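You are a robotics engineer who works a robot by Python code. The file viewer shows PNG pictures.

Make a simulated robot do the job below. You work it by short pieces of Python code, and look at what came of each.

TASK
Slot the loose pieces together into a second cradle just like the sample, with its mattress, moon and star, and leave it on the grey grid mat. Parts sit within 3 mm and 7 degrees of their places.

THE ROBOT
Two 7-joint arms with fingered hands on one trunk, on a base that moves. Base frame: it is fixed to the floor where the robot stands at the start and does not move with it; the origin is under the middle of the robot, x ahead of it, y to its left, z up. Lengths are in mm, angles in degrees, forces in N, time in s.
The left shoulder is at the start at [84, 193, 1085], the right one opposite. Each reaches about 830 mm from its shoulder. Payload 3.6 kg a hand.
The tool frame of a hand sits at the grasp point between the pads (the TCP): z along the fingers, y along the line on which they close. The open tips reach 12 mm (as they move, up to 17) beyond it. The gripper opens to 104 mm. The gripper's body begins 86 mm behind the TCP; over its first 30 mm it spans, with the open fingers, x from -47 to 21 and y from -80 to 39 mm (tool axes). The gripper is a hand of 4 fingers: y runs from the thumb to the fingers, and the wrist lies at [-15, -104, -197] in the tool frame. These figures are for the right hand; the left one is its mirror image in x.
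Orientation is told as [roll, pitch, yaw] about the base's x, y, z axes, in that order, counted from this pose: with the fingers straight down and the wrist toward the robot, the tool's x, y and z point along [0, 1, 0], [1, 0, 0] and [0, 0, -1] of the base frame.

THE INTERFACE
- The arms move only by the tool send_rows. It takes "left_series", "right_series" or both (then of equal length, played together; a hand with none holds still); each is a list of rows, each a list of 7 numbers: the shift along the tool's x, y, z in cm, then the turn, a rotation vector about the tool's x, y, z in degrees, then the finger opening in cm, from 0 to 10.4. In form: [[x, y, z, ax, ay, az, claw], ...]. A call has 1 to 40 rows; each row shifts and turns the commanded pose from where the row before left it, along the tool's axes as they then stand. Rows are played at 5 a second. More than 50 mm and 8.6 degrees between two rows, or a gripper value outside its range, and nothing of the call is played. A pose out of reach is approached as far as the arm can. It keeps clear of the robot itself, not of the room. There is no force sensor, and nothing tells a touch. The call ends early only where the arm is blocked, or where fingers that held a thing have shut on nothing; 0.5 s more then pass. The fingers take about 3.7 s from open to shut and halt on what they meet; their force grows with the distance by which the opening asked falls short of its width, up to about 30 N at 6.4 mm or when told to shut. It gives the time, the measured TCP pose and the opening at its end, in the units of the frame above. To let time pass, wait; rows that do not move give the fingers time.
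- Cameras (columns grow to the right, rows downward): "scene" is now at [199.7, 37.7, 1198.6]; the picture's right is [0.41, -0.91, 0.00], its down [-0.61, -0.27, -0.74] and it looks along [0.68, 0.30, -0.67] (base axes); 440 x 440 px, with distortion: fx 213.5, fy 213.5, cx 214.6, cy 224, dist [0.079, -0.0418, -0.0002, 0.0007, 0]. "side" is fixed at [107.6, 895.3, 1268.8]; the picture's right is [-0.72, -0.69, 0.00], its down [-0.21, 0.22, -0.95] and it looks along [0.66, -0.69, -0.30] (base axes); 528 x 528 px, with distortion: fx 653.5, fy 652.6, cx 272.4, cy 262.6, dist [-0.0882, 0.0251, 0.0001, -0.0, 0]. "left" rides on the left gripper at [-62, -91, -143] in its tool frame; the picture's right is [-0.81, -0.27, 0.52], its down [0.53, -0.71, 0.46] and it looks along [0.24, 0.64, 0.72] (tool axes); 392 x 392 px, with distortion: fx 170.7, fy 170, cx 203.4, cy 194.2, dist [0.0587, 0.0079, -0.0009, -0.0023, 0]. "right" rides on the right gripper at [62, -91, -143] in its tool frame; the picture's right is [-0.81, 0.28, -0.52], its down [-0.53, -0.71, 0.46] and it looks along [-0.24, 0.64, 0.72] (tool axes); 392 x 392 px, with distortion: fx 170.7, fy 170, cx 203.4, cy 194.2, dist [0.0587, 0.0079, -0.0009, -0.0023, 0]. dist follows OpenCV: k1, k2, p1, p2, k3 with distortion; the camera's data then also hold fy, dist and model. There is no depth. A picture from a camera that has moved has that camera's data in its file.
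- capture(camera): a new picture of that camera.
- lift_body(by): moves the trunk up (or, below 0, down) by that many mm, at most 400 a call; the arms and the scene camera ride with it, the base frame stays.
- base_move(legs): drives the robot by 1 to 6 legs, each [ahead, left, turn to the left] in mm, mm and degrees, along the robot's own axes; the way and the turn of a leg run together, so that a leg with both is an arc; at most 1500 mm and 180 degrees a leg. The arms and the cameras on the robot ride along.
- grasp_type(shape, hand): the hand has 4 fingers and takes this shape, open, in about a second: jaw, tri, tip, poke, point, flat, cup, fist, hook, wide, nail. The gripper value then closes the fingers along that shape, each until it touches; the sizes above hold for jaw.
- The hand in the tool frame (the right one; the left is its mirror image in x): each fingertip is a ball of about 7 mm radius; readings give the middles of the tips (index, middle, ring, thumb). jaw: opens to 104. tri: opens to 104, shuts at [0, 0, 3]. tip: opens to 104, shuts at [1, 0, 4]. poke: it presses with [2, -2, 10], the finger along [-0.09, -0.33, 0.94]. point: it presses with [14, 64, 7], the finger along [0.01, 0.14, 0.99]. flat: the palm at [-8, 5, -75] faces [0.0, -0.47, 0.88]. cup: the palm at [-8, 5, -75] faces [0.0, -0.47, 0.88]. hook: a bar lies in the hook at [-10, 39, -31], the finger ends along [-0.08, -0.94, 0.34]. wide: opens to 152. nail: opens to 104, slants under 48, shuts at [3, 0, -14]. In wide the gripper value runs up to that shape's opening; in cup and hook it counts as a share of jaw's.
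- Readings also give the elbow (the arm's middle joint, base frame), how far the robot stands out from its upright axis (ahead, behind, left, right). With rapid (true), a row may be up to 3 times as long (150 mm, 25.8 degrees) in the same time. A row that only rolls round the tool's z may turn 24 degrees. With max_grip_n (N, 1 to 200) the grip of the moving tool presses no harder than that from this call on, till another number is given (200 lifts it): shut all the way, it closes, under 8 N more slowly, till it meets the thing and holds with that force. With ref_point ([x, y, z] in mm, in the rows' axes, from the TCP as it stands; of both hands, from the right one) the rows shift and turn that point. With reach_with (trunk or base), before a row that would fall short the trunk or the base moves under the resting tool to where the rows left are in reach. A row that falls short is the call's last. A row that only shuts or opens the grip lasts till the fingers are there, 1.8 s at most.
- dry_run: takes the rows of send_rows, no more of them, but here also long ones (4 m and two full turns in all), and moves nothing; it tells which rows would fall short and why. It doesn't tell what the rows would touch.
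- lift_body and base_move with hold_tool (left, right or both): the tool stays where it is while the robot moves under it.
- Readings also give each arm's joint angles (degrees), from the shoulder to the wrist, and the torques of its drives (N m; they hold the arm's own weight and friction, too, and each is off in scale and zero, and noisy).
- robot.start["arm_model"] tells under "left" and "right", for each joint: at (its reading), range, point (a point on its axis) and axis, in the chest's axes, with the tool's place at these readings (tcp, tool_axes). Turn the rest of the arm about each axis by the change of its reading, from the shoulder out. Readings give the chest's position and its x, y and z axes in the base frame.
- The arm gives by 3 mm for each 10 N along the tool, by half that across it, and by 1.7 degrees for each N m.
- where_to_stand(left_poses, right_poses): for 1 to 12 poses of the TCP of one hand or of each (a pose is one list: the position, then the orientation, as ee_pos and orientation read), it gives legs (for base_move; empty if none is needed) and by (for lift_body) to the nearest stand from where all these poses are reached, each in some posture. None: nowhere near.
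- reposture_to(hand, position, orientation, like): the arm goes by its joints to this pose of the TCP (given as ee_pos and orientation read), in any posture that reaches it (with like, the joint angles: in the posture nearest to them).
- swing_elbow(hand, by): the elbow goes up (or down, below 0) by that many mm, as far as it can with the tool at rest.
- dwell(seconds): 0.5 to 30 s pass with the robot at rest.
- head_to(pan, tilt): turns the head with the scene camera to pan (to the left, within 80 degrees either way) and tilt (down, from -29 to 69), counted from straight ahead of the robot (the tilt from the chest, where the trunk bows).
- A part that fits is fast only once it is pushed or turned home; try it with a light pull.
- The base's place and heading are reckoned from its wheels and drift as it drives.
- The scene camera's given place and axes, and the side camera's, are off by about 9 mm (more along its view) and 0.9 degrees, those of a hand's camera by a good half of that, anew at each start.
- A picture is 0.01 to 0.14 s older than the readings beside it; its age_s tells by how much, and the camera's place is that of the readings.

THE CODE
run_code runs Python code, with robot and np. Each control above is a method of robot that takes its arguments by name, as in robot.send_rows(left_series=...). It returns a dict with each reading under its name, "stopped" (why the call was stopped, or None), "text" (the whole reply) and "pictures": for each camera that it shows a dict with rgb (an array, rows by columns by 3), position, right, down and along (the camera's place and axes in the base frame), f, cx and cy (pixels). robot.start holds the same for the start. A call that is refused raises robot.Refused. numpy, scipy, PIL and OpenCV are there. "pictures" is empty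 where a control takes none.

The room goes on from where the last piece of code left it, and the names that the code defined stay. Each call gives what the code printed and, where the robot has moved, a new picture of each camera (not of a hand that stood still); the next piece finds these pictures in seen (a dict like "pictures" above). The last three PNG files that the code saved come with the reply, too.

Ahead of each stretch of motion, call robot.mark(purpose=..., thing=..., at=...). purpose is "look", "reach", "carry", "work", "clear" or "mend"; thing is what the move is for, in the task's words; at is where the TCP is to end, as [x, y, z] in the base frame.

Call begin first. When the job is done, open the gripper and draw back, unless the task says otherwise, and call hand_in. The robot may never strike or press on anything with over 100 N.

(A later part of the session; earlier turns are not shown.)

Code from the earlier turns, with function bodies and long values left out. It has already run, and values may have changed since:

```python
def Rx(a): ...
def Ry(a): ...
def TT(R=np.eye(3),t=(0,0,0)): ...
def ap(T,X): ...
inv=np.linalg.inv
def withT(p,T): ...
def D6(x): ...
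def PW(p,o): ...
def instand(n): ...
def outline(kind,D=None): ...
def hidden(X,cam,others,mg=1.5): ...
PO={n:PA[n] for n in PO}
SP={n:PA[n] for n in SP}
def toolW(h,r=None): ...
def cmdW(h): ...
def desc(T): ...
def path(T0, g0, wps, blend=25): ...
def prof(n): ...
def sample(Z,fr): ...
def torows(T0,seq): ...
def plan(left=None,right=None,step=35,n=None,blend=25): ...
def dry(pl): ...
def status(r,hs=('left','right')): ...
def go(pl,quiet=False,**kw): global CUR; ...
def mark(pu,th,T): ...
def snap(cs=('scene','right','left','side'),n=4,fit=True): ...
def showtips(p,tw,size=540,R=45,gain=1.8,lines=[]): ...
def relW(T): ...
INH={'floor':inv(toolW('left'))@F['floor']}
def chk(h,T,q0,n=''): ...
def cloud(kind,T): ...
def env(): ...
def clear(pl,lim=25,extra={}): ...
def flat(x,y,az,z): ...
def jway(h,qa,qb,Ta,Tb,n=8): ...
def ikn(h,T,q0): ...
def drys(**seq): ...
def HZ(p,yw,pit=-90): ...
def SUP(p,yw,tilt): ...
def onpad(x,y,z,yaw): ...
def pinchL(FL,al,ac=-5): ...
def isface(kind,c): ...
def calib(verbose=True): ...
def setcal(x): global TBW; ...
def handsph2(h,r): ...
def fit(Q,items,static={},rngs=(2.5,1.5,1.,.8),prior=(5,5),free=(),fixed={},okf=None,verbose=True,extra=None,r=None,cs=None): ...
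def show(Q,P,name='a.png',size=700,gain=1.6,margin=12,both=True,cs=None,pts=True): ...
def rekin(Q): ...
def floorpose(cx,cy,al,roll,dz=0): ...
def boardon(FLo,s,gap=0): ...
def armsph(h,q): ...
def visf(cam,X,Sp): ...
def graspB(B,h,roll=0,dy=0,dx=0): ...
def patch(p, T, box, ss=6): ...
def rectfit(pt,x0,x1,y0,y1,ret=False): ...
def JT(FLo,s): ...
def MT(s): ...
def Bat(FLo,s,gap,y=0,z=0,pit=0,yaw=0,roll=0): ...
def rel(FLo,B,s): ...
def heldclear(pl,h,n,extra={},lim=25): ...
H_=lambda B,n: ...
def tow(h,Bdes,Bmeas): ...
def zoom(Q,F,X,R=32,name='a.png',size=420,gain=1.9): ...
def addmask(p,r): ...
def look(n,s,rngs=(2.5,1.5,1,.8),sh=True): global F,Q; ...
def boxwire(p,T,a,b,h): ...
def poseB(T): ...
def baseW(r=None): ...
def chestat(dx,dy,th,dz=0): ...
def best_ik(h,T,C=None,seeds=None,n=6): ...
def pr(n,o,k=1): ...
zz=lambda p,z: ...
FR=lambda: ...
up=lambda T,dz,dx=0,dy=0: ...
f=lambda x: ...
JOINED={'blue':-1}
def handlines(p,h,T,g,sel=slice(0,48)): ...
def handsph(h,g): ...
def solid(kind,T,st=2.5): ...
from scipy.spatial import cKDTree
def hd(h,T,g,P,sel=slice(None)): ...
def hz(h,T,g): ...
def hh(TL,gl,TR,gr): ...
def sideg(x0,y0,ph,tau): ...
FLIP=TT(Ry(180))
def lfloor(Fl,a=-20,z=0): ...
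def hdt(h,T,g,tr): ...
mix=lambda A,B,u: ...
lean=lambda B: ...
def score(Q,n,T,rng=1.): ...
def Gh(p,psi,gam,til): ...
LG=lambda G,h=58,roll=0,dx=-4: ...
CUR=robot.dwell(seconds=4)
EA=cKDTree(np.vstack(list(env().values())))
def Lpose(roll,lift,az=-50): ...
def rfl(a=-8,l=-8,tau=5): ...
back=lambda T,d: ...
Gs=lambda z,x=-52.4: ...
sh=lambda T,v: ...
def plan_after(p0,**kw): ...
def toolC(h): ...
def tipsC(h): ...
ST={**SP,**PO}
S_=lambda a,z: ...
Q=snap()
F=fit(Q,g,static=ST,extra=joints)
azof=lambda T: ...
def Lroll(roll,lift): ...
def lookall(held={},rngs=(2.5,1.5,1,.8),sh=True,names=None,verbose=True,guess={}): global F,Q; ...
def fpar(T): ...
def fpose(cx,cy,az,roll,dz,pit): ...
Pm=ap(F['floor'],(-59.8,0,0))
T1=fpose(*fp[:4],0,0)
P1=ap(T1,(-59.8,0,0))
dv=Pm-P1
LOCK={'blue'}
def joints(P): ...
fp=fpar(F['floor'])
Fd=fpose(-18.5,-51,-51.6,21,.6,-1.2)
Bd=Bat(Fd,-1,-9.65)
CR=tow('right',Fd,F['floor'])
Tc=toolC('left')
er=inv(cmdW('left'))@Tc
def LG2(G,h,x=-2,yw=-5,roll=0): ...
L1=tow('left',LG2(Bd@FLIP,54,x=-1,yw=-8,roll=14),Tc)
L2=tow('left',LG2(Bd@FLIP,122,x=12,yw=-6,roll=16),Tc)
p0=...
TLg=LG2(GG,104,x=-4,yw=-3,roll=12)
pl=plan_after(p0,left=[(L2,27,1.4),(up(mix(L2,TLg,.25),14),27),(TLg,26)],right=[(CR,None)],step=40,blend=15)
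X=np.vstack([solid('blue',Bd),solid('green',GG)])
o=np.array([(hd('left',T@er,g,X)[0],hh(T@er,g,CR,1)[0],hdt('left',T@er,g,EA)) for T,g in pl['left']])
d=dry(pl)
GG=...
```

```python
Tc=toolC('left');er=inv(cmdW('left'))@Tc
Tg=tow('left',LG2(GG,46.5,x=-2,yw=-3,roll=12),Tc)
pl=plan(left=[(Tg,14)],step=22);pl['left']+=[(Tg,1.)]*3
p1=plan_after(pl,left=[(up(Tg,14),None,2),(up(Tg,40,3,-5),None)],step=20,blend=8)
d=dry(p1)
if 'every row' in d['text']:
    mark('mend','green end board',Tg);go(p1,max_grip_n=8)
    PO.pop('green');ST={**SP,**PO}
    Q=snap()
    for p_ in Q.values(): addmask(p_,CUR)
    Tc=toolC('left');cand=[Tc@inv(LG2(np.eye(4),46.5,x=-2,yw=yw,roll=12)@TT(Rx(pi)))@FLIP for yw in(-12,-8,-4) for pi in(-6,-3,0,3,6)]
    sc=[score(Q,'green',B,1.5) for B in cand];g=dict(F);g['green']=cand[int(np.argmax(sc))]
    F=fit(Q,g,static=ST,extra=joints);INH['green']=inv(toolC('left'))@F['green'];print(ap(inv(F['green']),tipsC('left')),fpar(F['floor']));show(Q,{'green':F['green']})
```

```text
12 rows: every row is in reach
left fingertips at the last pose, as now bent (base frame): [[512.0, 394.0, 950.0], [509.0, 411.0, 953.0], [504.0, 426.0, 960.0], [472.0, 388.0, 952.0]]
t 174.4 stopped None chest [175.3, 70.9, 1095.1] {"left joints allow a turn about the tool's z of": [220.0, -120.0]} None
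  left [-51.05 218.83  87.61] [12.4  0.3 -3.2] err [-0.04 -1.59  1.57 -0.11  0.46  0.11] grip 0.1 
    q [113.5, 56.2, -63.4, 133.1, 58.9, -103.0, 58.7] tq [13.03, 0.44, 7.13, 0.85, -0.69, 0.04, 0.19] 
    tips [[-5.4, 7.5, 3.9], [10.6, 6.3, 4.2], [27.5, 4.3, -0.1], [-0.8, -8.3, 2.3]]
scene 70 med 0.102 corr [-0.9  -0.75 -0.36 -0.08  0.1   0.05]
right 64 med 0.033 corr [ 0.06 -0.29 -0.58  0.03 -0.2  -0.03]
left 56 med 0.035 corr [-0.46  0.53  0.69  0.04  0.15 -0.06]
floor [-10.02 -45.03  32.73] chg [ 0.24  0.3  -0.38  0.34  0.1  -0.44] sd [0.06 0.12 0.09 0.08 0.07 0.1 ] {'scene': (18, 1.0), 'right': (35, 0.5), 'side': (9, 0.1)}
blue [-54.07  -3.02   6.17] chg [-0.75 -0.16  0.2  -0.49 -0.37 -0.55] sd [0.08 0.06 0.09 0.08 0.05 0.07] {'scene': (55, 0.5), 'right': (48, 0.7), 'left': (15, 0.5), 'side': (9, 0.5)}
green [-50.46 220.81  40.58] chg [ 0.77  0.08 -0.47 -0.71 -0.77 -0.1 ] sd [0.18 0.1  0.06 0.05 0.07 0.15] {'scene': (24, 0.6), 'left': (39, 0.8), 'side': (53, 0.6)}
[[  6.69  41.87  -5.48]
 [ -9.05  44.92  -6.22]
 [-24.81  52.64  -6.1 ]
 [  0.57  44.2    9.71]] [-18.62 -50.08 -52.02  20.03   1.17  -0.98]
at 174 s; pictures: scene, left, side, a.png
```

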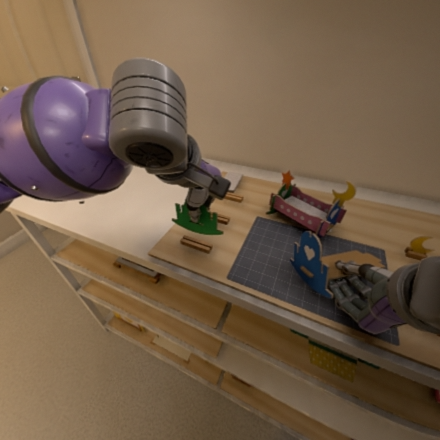

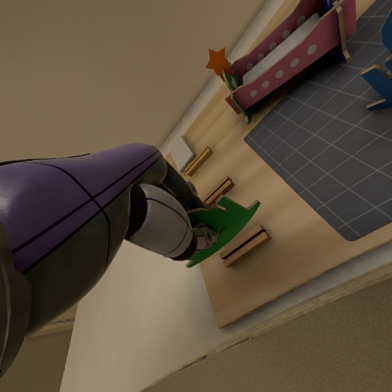

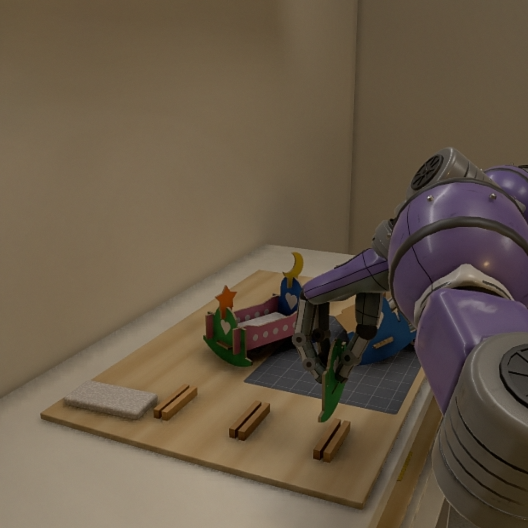

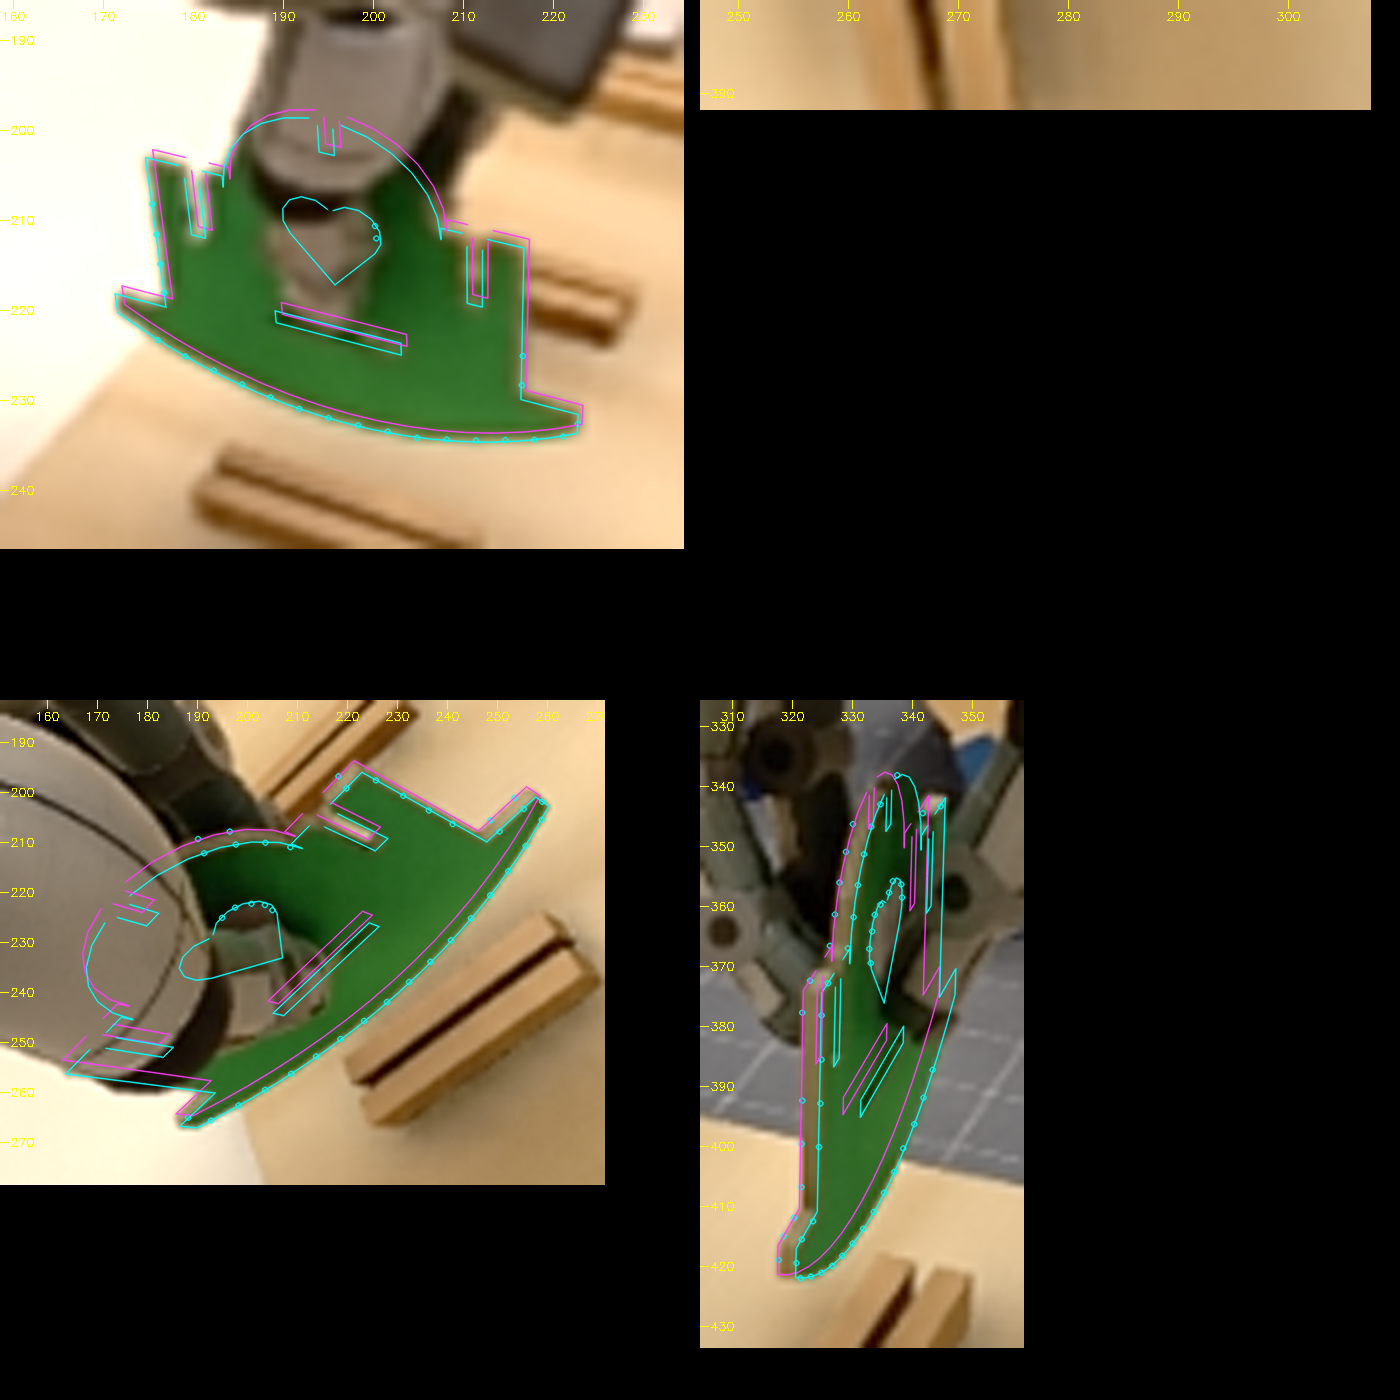

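```python
Fl=F['floor'];E1=H_(Bat(Fl,1,8,0,3),'green');E0=H_(Bat(Fl,1,12,0,40),'green');print(desc(E1))
W1=PW((-22,55,160),(5,0,-38));W2=PW((8,-55,160),(-3,0,-57))
pl=plan(left=[(W1,None),(W2,None),(E0,None),(E1,None,1.3)],step=40,blend=25)
TBl=cKDTree(np.vstack([solid('blue',F['blue']),solid('floor',F['floor'])]));EA=cKDTree(np.vstack(list(env().values())));TRc=toolC('right')
def rep(pl):
    o=[]
    for T,g in pl['left']:
        X=solid('green',T@INH['green'],5.);o.append((TBl.query(X)[0].min(),EA.query(X)[0].min(),hd('right',TRc,1,X)[0],hdt('left',T,g,TBl),hdt('left',T,g,EA),hh(T,g,TRc,1)[0]))
    o=np.array(o);print(o.round(0).T);return o
o=rep(pl);rep({'left':[(H_(Bat(Fl,1,-12),'green'),1)]});print(hh(H_(Bat(Fl,1,-12),'green'),20,TRc,1));d=dry(pl)
```

```text
[  41.72 -100.47   56.15] [ -7.68  -4.13 -58.56]
[[127. 109.  82.  54.  33.  21.  19.  47.  71.  47.  21.  12.  10.  10.]
 [156. 155. 150. 134. 124. 108.  84.  59.  40.  24.  28.  28.  25.  26.]
 [180. 162. 138. 114.  86.  63.  40.  30.  38.  54.  70.  70.  64.  63.]
 [156. 138. 111.  84.  64.  51.  48.  58.  78.  80.  54.  31.  16.  11.]
 [153. 145. 139. 134. 124. 107.  82.  59.  49.  34.  41.  25.  19.  18.]
 [149. 140. 128. 118. 111. 106.  85.  71.  68.  68.  71.  61.  51.  48.]]
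[[ 2.]
 [42.]
 [43.]
 [ 6.]
 [19.]
 [36.]]
(31.8, (39, 37))
14 rows: every row is in reach
left fingertips at the last pose, as now bent (base frame): [[685.0, 114.0, 919.0], [695.0, 127.0, 917.0], [705.0, 142.0, 918.0], [677.0, 128.0, 918.0]]
at 174 s; pictures: scene, side
```

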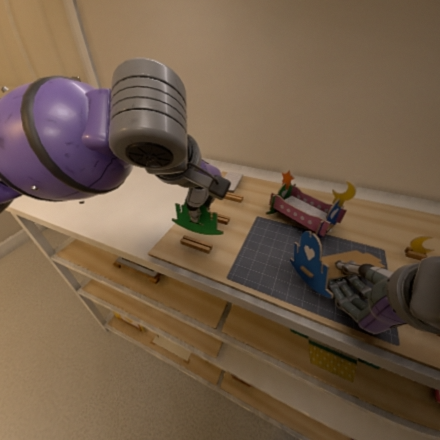

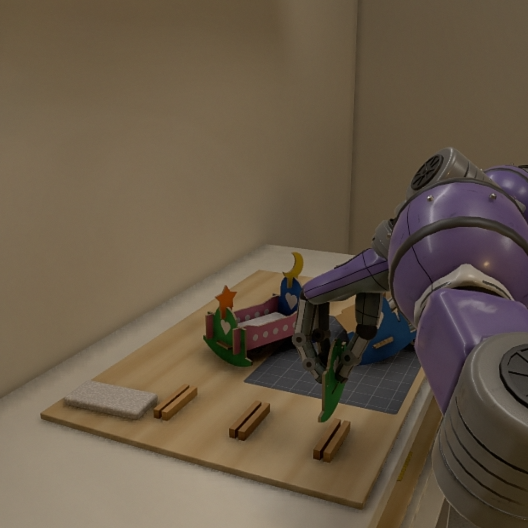

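```python
pl=plan(left=[(up(W1,8),None),(up(W2,6),None),(E0,None),(E1,None,1.3)],step=40,blend=25);d=dry(pl)
if 'every row' in d['text']:
    mark('mend','green end board',E1);go(pl);lookall({'floor':'right','green':'left'});print(fpar(F['floor']),'GREEN',rel(F['floor'],F['green'],1))
```

```text
14 rows: every row is in reach
left fingertips at the last pose, as now bent (base frame): [[685.0, 114.0, 919.0], [695.0, 127.0, 916.0], [705.0, 142.0, 918.0], [677.0, 128.0, 918.0]]
t 177.5 stopped None chest [175.3, 70.9, 1095.3] {"left joints allow a turn about the tool's z of": [60.0, -120.0]} None
  left [  41.47 -101.96   52.81] [ -7.4  -4.  -58.9] err [-0.52  0.89  3.51  0.17  0.25  0.32] grip 0.4 
    q [108.2, 11.4, -62.7, 81.1, 74.1, -69.1, 5.5] tq [18.46, -1.43, 7.75, 3.8, -0.03, 0.67, 0.16] 
    tips [[-6.9, 6.2, 4.8], [10.7, 6.0, 3.1], [27.5, 4.3, -0.1], [-0.8, -8.3, 2.3]]
scene 68 med 0.091 corr [-0.4  -0.39 -0.4  -0.03  0.04  0.03]
right 54 med 0.04 corr [ 0.15 -0.36 -0.61  0.02 -0.21 -0.04]
left 15 med 0.042 corr [-0.35 -0.64 -0.23  0.1   0.09 -0.18]
floor [ -9.78 -45.11  32.47] chg [ 0.46  0.51 -0.25  0.37  0.3  -0.27] sd [0.07 0.11 0.1  0.08 0.08 0.08] {'scene': (19, 0.6), 'right': (33, 0.6), 'left': (21, 0.3), 'side': (7, 0.4)}
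blue [-53.88  -3.31   6.32] chg [ 0.09  0.13 -0.34  0.17 -0.32  0.01] sd [0.16 0.07 0.1  0.08 0.06 0.09] {'scene': (57, 0.6), 'right': (50, 0.6), 'side': (11, 1.1)}
green [  30.89 -110.28    8.81] chg [-1.75  0.34  2.51  0.   -0.68  0.3 ] sd [0.17 0.09 0.08 0.07 0.07 0.13] {'scene': (15, 0.6), 'right': (49, 0.7), 'left': (27, 0.5), 'side': (10, 1.0)}
floor slip [ 0.37  0.42 -0.08  0.37  0.17 -0.32]
green slip [-1.56  0.98  2.5   0.18 -0.73  0.55]
blue rel [-8.92 -0.27 -0.14  0.08 -0.01  0.72] lean -0.6 low -0.2
[-18.24 -50.29 -51.93  19.97   0.94  -0.85] GREEN [ 6.66  0.94  0.55 -0.29  0.06 -1.07]
at 178 s; pictures: scene, left, side, a.png
```

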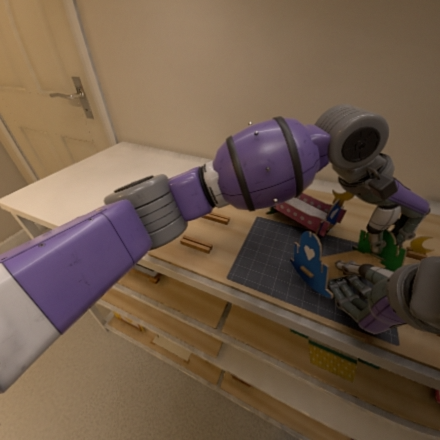

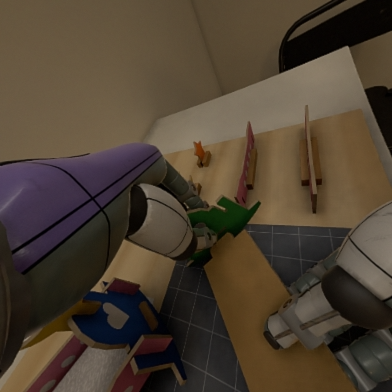

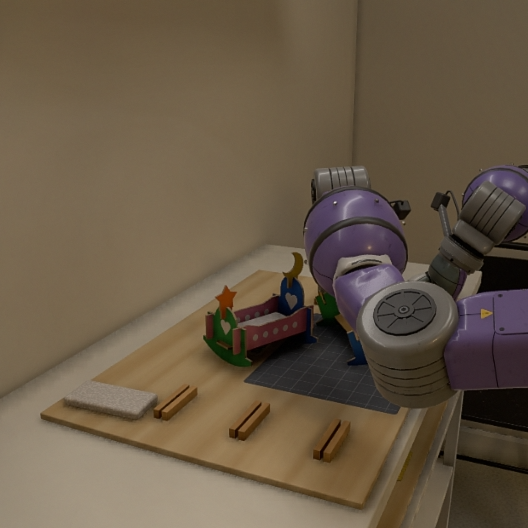

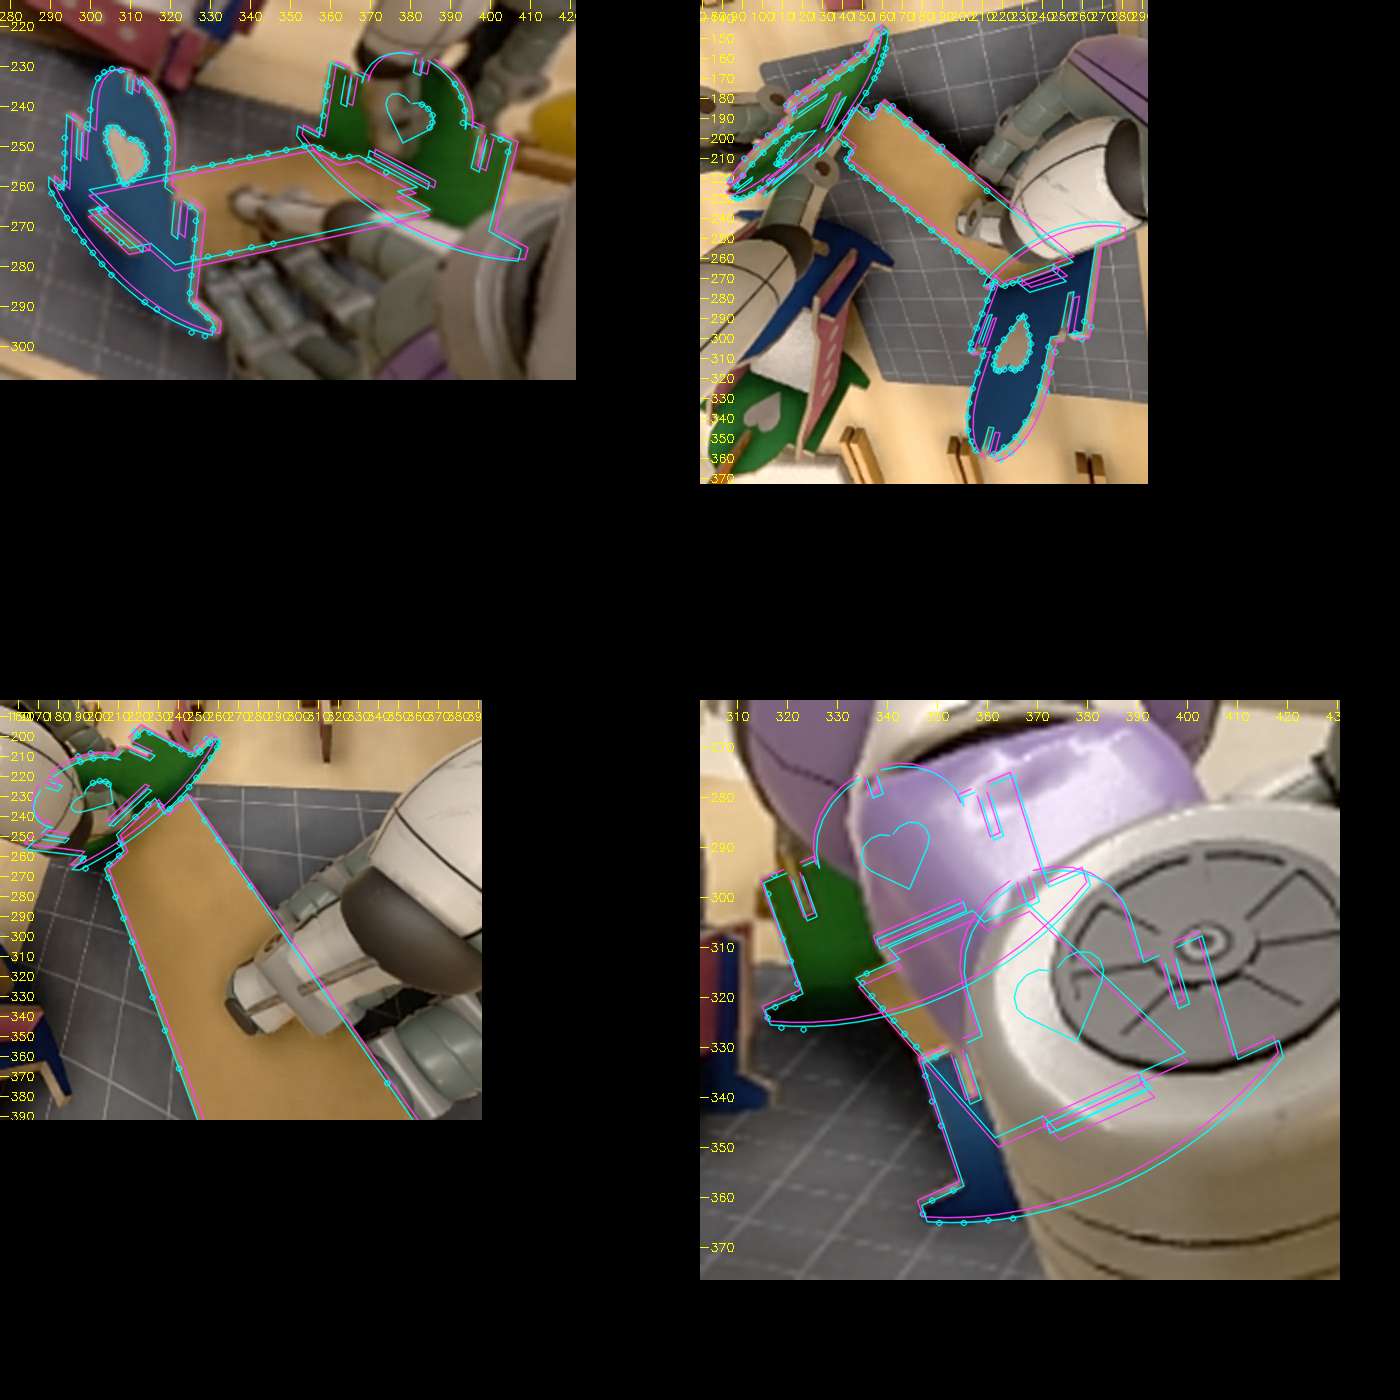

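```python
def mvg(vs,n='green',s=1,h='left'):
    pl={h:[(tow(h,JT(F['floor'],s)@D6(np.array(v,float))@inv(MT(s)),F[n]),1.) for v in vs]};mark('work','green end board',pl[h][-1][0]);go(pl)
mvg([(5,.6,.3,0,0,-.6),(2.5,.1,0,0,0,0),(1.5,0,0,0,0,0)])
lookall({'floor':'right','green':'left'},sh=False,verbose=False);print('GREEN',rel(F['floor'],F['green'],1));zoom(Q,F,JT(F['floor'],1)[:3,3])
```

```text
t 178.5 stopped None chest [175.4, 70.9, 1094.8] {"left joints allow a turn about the tool's z of": [60.0, -120.0]} None
  left [ 36.53 -97.03  53.21] [ -7.2  -3.8 -57.8] err [-0.51 -0.88  2.72  0.02  0.22  0.26] grip 0.0 
    q [108.8, 12.9, -64.0, 83.5, 74.0, -68.7, 8.4] tq [18.07, -1.65, 7.62, 3.49, 0.01, 0.66, 0.12] 
    tips [[-6.9, 6.2, 4.8], [10.7, 6.0, 3.1], [27.5, 4.3, -0.1], [-0.8, -8.3, 2.3]]
scene 67 med 0.092 corr [-0.76 -0.31 -0.28 -0.04  0.08  0.01]
right 54 med 0.037 corr [ 0.17 -0.26 -0.63  0.03 -0.21 -0.04]
floor slip [ 0.06 -0.15  0.06 -0.05  0.05  0.03]
green slip [-1.16  0.24 -2.69  0.45 -0.24 -0.16]
blue rel [-9.03 -0.45 -0.28  0.06  0.07  0.67] lean -0.6 low -0.2
GREEN [ 0.41  0.37  0.76  0.15 -0.66 -0.15]
at 179 s; pictures: scene, left, side, a.png
```

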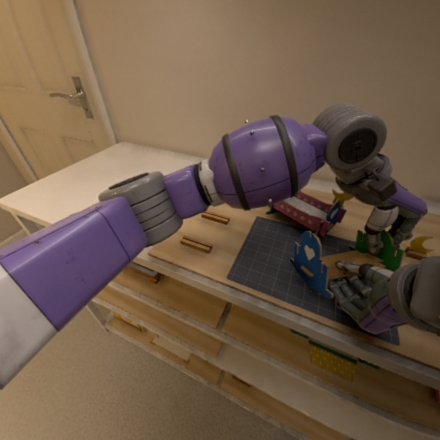

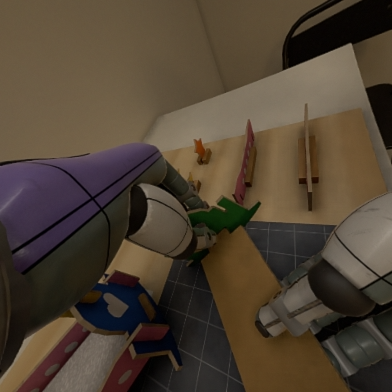

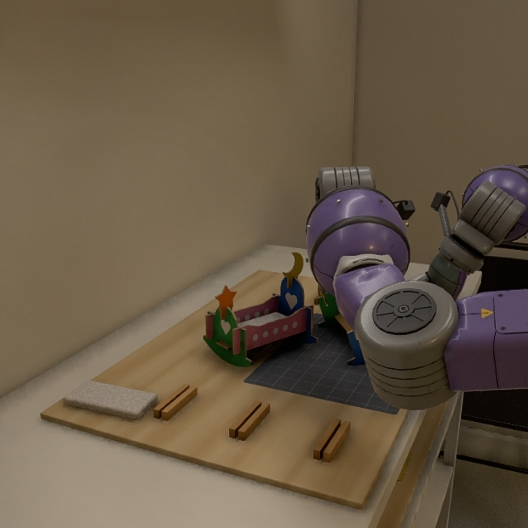

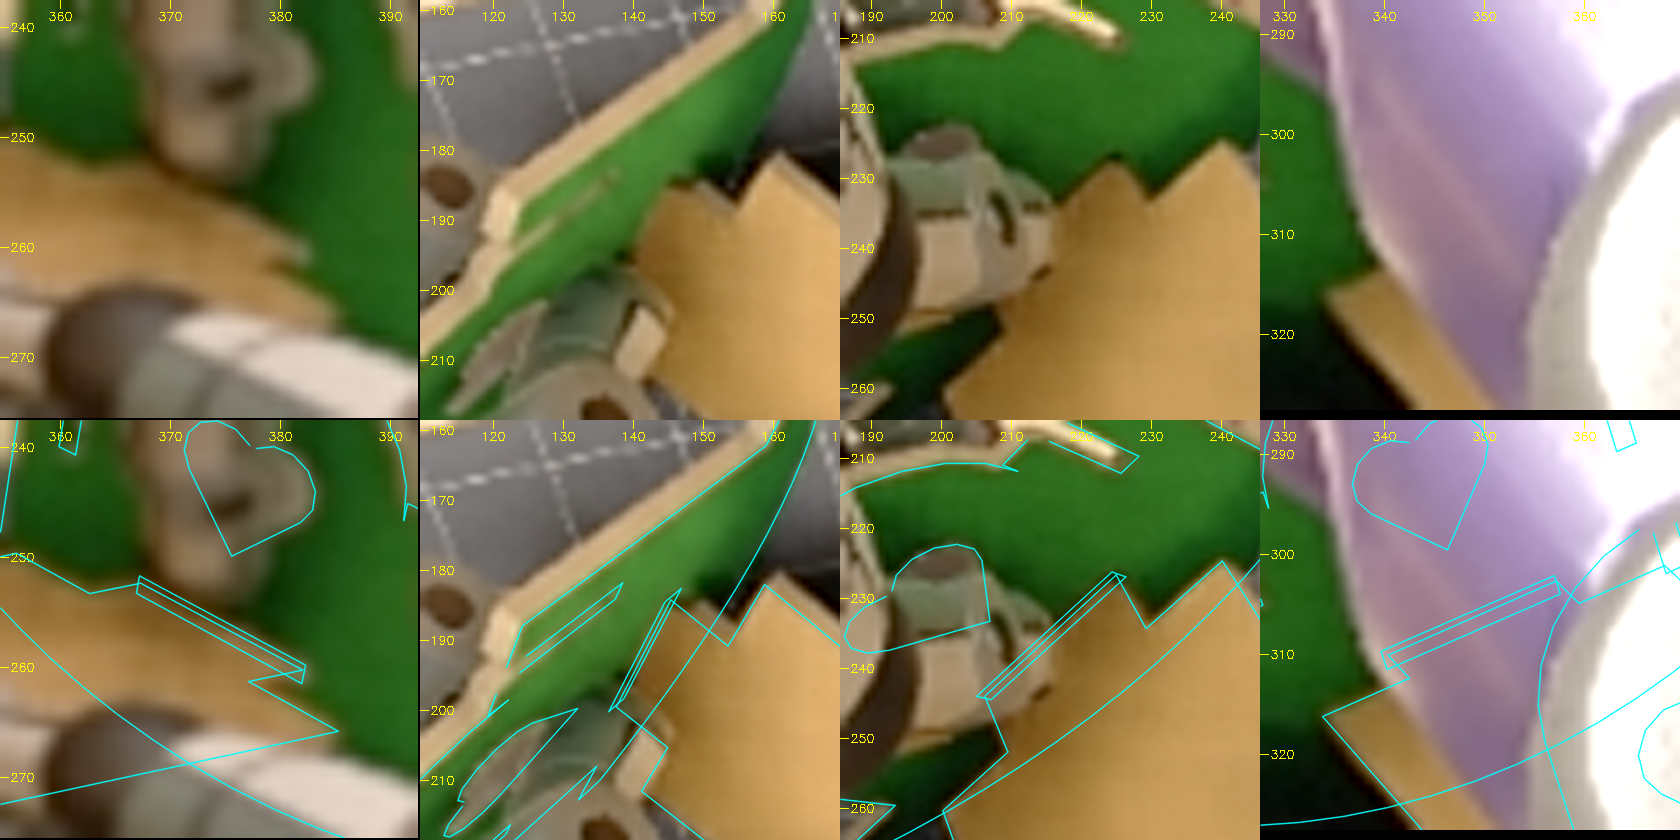

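```python
mvg([(0.2,.1,0,0,-.4,0),(-1.2,0,-.2,0,0,0),(-2.6,0,-.2,0,0,0),(-4,0,-.2,0,0,0)])
lookall({'floor':'right','green':'left'},sh=False,verbose=False);print('GREEN',rel(F['floor'],F['green'],1),fpar(F['floor']));zoom(Q,F,JT(F['floor'],1)[:3,3])
```

```text
t 179.5 stopped None chest [175.3, 71.0, 1094.8] {"left joints allow a turn about the tool's z of": [70.0, -120.0]} None
  left [ 32.58 -95.31  52.71] [ -7.7  -3.3 -57.7] err [-1.92 -0.34  2.57 -0.15 -0.06  0.11] grip 0.0 
    q [108.7, 13.2, -63.9, 84.1, 74.3, -69.3, 8.8] tq [18.09, -1.78, 8.05, 3.51, 0.07, 0.56, 0.15] 
    tips [[-6.9, 6.2, 4.8], [9.9, 4.9, 4.6], [28.3, 3.7, 1.2], [-0.8, -8.3, 2.3]]
scene 68 med 0.103 corr [-0.56 -0.42 -0.25 -0.04  0.07  0.04]
right 52 med 0.039 corr [ 0.07 -0.3  -0.67  0.04 -0.19 -0.03]
floor slip [-0.18  0.01 -0.18 -0.48  0.26 -0.19]
green slip [-0.09  0.31 -0.26  2.21 -2.19  0.89]
blue rel [-9.17 -0.34 -0.22 -0.09  0.17  0.39] lean -0.5 low -0.2
GREEN [-2.46 -1.    0.11 -0.59 -2.69 -2.1 ] [-18.63 -50.73 -52.11  20.56   0.59  -0.49]
at 180 s; pictures: scene, left, side, a.png
```

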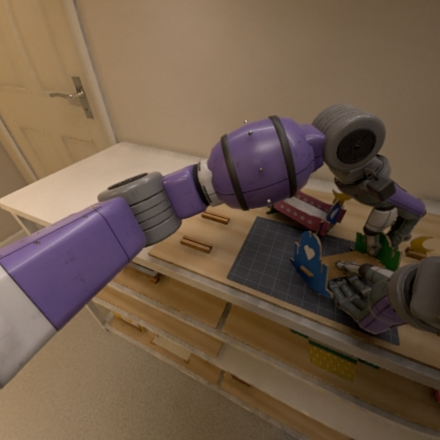

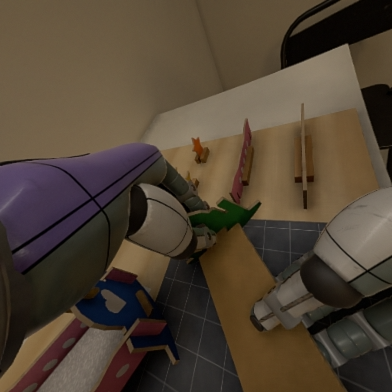

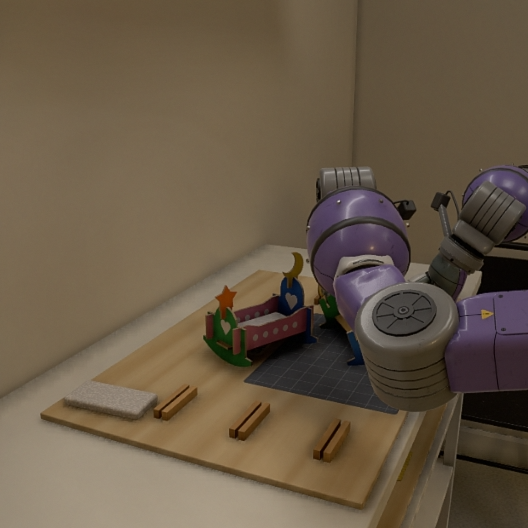

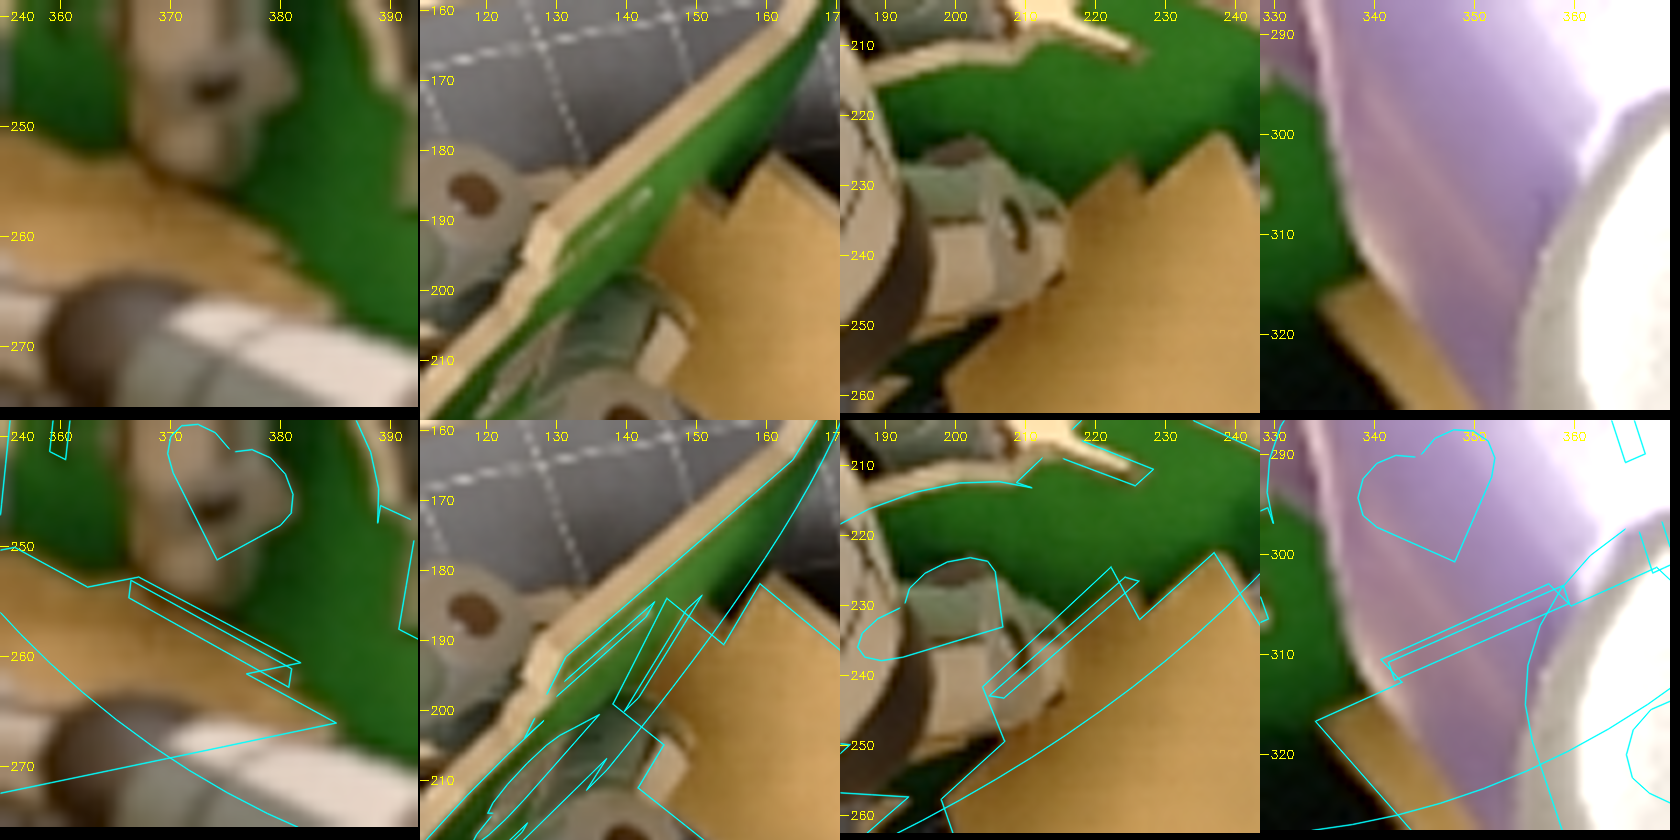

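```python
r0=rel(F['floor'],F['green'],1)
mvg([(-2.5,.3,0,r0[3],r0[4],r0[5]),(-3.5,.6,0,-.3,r0[4],r0[5]),(-5,.6,0,0,r0[4],r0[5]),(-6,.6,0,0,r0[4],r0[5])])
lookall({'floor':'right','green':'left'},sh=False,verbose=False);print('GREEN',rel(F['floor'],F['green'],1),fpar(F['floor']));zoom(Q,F,JT(F['floor'],1)[:3,3])
```

```text
t 180.8 stopped None chest [175.3, 70.9, 1094.8] {"left joints allow a turn about the tool's z of": [70.0, -130.0]} None
  left [ 31.8  -91.21  51.31] [ -7.1  -2.8 -57.7] err [-1.22 -0.62  3.22  0.29 -0.05  0.04] grip 0.0 
    q [108.8, 13.8, -64.1, 84.7, 74.1, -69.8, 8.9] tq [18.32, -2.01, 7.53, 3.18, 0.0, 0.69, 0.12] 
    tips [[-6.9, 6.2, 4.8], [9.9, 4.9, 4.6], [26.7, 3.3, 0.3], [-0.8, -8.3, 2.3]]
scene 68 med 0.098 corr [-0.42 -0.38 -0.32 -0.03  0.04  0.03]
right 53 med 0.038 corr [ 0.09 -0.29 -0.7   0.03 -0.21 -0.04]
floor slip [-0.29  0.24 -0.29  0.19 -0.22  1.06]
green slip [-0.07 -2.5   0.32 -1.35  1.85 -0.02]
blue rel [-9.57 -0.49 -0.    0.08 -0.04 -0.1 ] lean -0.4 low -0.3
GREEN [-6.92  0.36 -0.38 -0.37 -1.06 -0.89] [-18.27 -50.68 -51.13  20.32   0.34  -0.39]
at 181 s; pictures: scene, left, side, a.png
```

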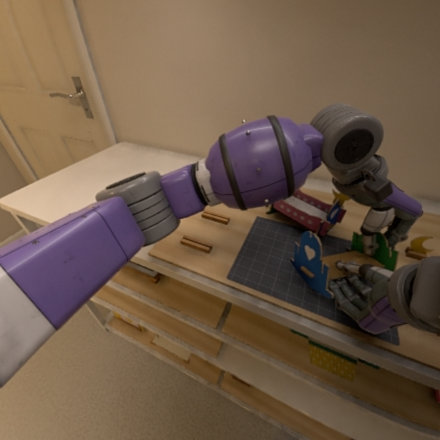

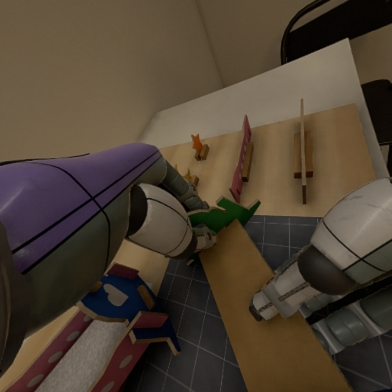

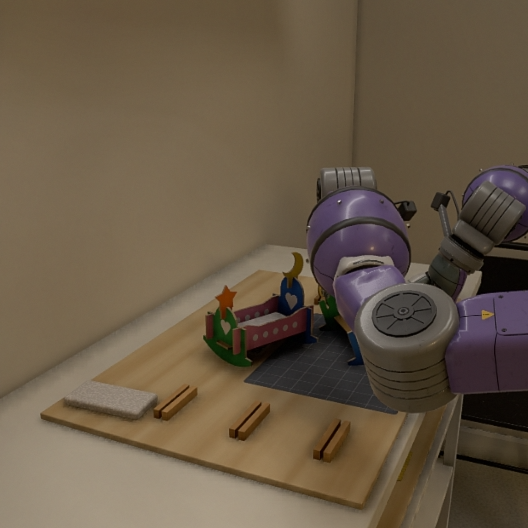

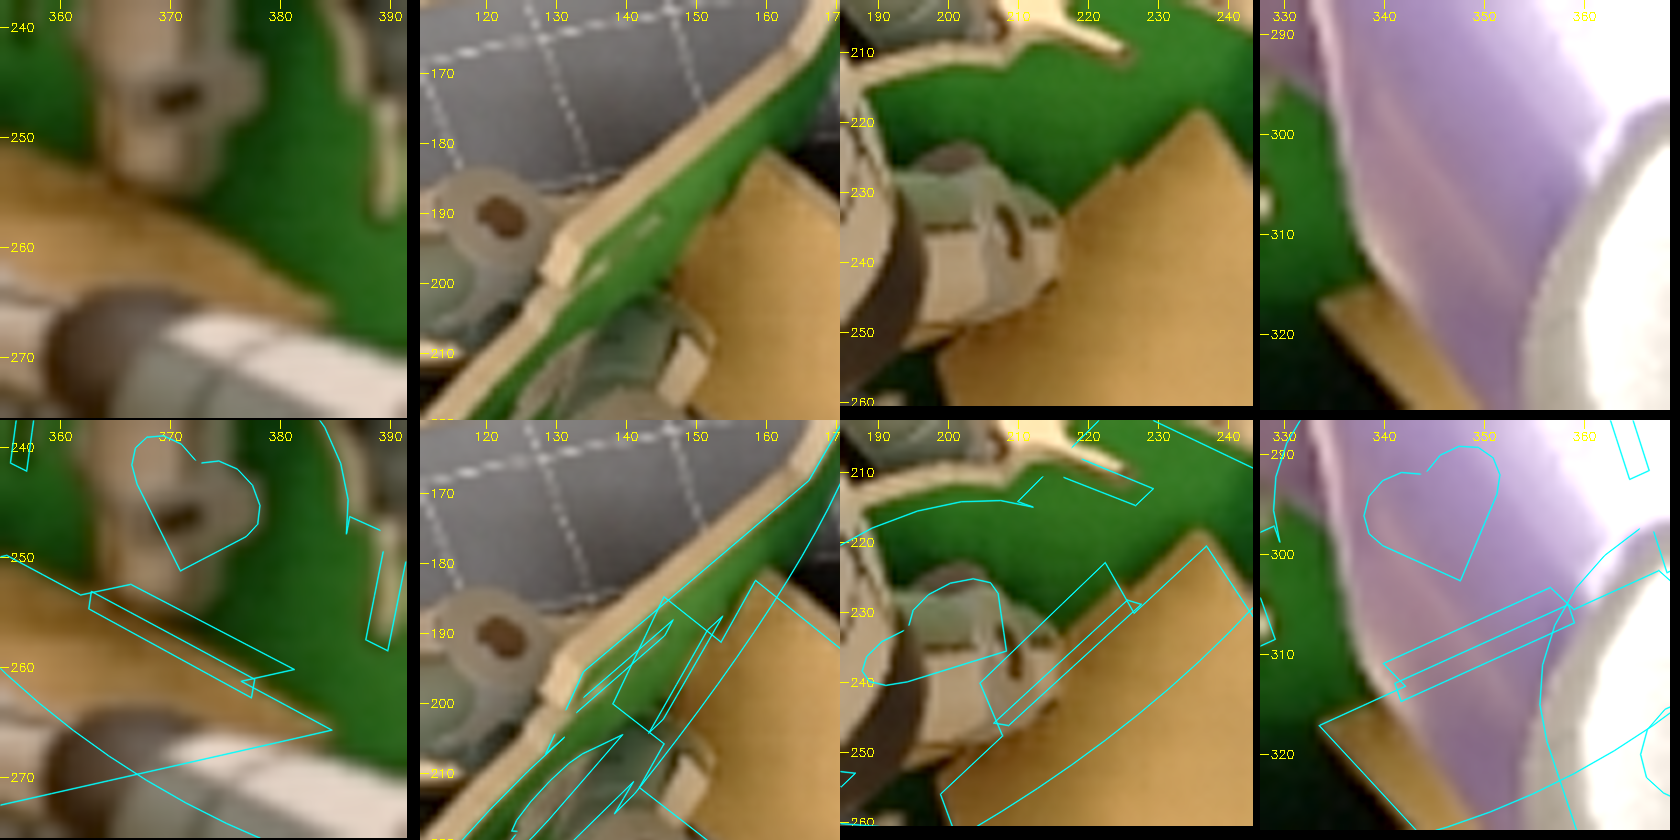

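```python
r0=rel(F['floor'],F['green'],1)
mvg([(-8.5,r0[1],0,0,-.3,-.3),(-10.3,r0[1],0,0,.5,0),(-12.2,r0[1],0,0,1,0),(-12.2,r0[1],0,0,1,0)])
JOINED={'blue':-1,'green':1}
def reg_left(h='left'):
    p=Q[h];best=None
    for dx in(-1.5,0,1.5):
        for dy in(-1.5,0,1.5):
            q=withT(p,p['kin']@TT(t=(dx,dy,0)));s=sum(score({h:q},n,T,1.) for n,T in {**F,**ST}.items())
            if best is None or s>best[0]: best=(s,q)
    Q[h]=best[1]
lookall({'floor':'right'},guess={'green':Bat(F['floor'],1,-9.6,0,0,-1.5)},sh=False,rngs=(3,2.5,1.5,1,.8));print(fpar(F['floor']));zoom(Q,F,JT(F['floor'],1)[:3,3])
```

```text
t 181.8 stopped None chest [175.3, 71.0, 1094.8] {"left joints allow a turn about the tool's z of": [70.0, -120.0]} None
  left [ 28.93 -87.33  51.71] [ -6.9  -0.8 -57.5] err [-1.08 -0.92  3.06  0.01  0.03 -0.01] grip 0.0 
    q [109.6, 13.4, -64.5, 84.4, 74.5, -71.8, 9.5] tq [18.6, -2.14, 7.05, 2.92, 0.14, 0.2, 0.01] 
    tips [[-6.7, 6.7, 3.7], [9.9, 4.9, 4.6], [27.0, 2.5, -0.3], [-0.8, -8.3, 2.3]]
scene 67 med 0.1 corr [-0.77 -0.36 -0.5  -0.04  0.08  0.  ]
right 52 med 0.028 corr [-0.04  1.18 -0.05  0.12 -0.24 -0.08]
left 16 med 0.043 corr [ 0.69 -0.15 -0.59  0.09  0.14 -0.03]
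floor [-10.73 -44.25  32.04] chg [ 0.52 -1.29 -0.37  0.32 -0.14 -0.04] sd [0.09 0.09 0.08 0.08 0.08 0.08] {'scene': (12, 0.7), 'right': (23, 0.6), 'left': (20, 0.3), 'side': (8, 0.6)}
blue [-54.79  -3.85   6.17] chg [ 0.15 -0.37  0.23  1.16 -0.26 -0.63] sd [0.11 0.08 0.06 0.06 0.05 0.09] {'scene': (53, 0.6), 'right': (50, 0.8), 'left': (4, 0.5), 'side': (10, 1.1)}
green [ 21.91 -98.52   7.88] chg [-0.3   0.46 -1.29  3.95 -0.18 -0.22] sd [0.17 0.14 0.12 0.08 0.11 0.16] {'scene': (12, 0.8), 'right': (23, 1.1), 'left': (26, 0.4), 'side': (7, 1.2)}
floor slip [ 0.42 -1.45 -0.14  0.29 -0.32 -0.11]
blue rel [-9.59 -0.08  0.01 -0.23  0.82 -0.26] lean -1.6 low -0.2
green rel [-9.35  0.44  0.   -0.09 -5.14 -0.06] lean -5.6 low 1.3
[-19.02 -49.7  -51.12  20.01   0.49  -0.72]
at 182 s; pictures: scene, left, side, a.png
```

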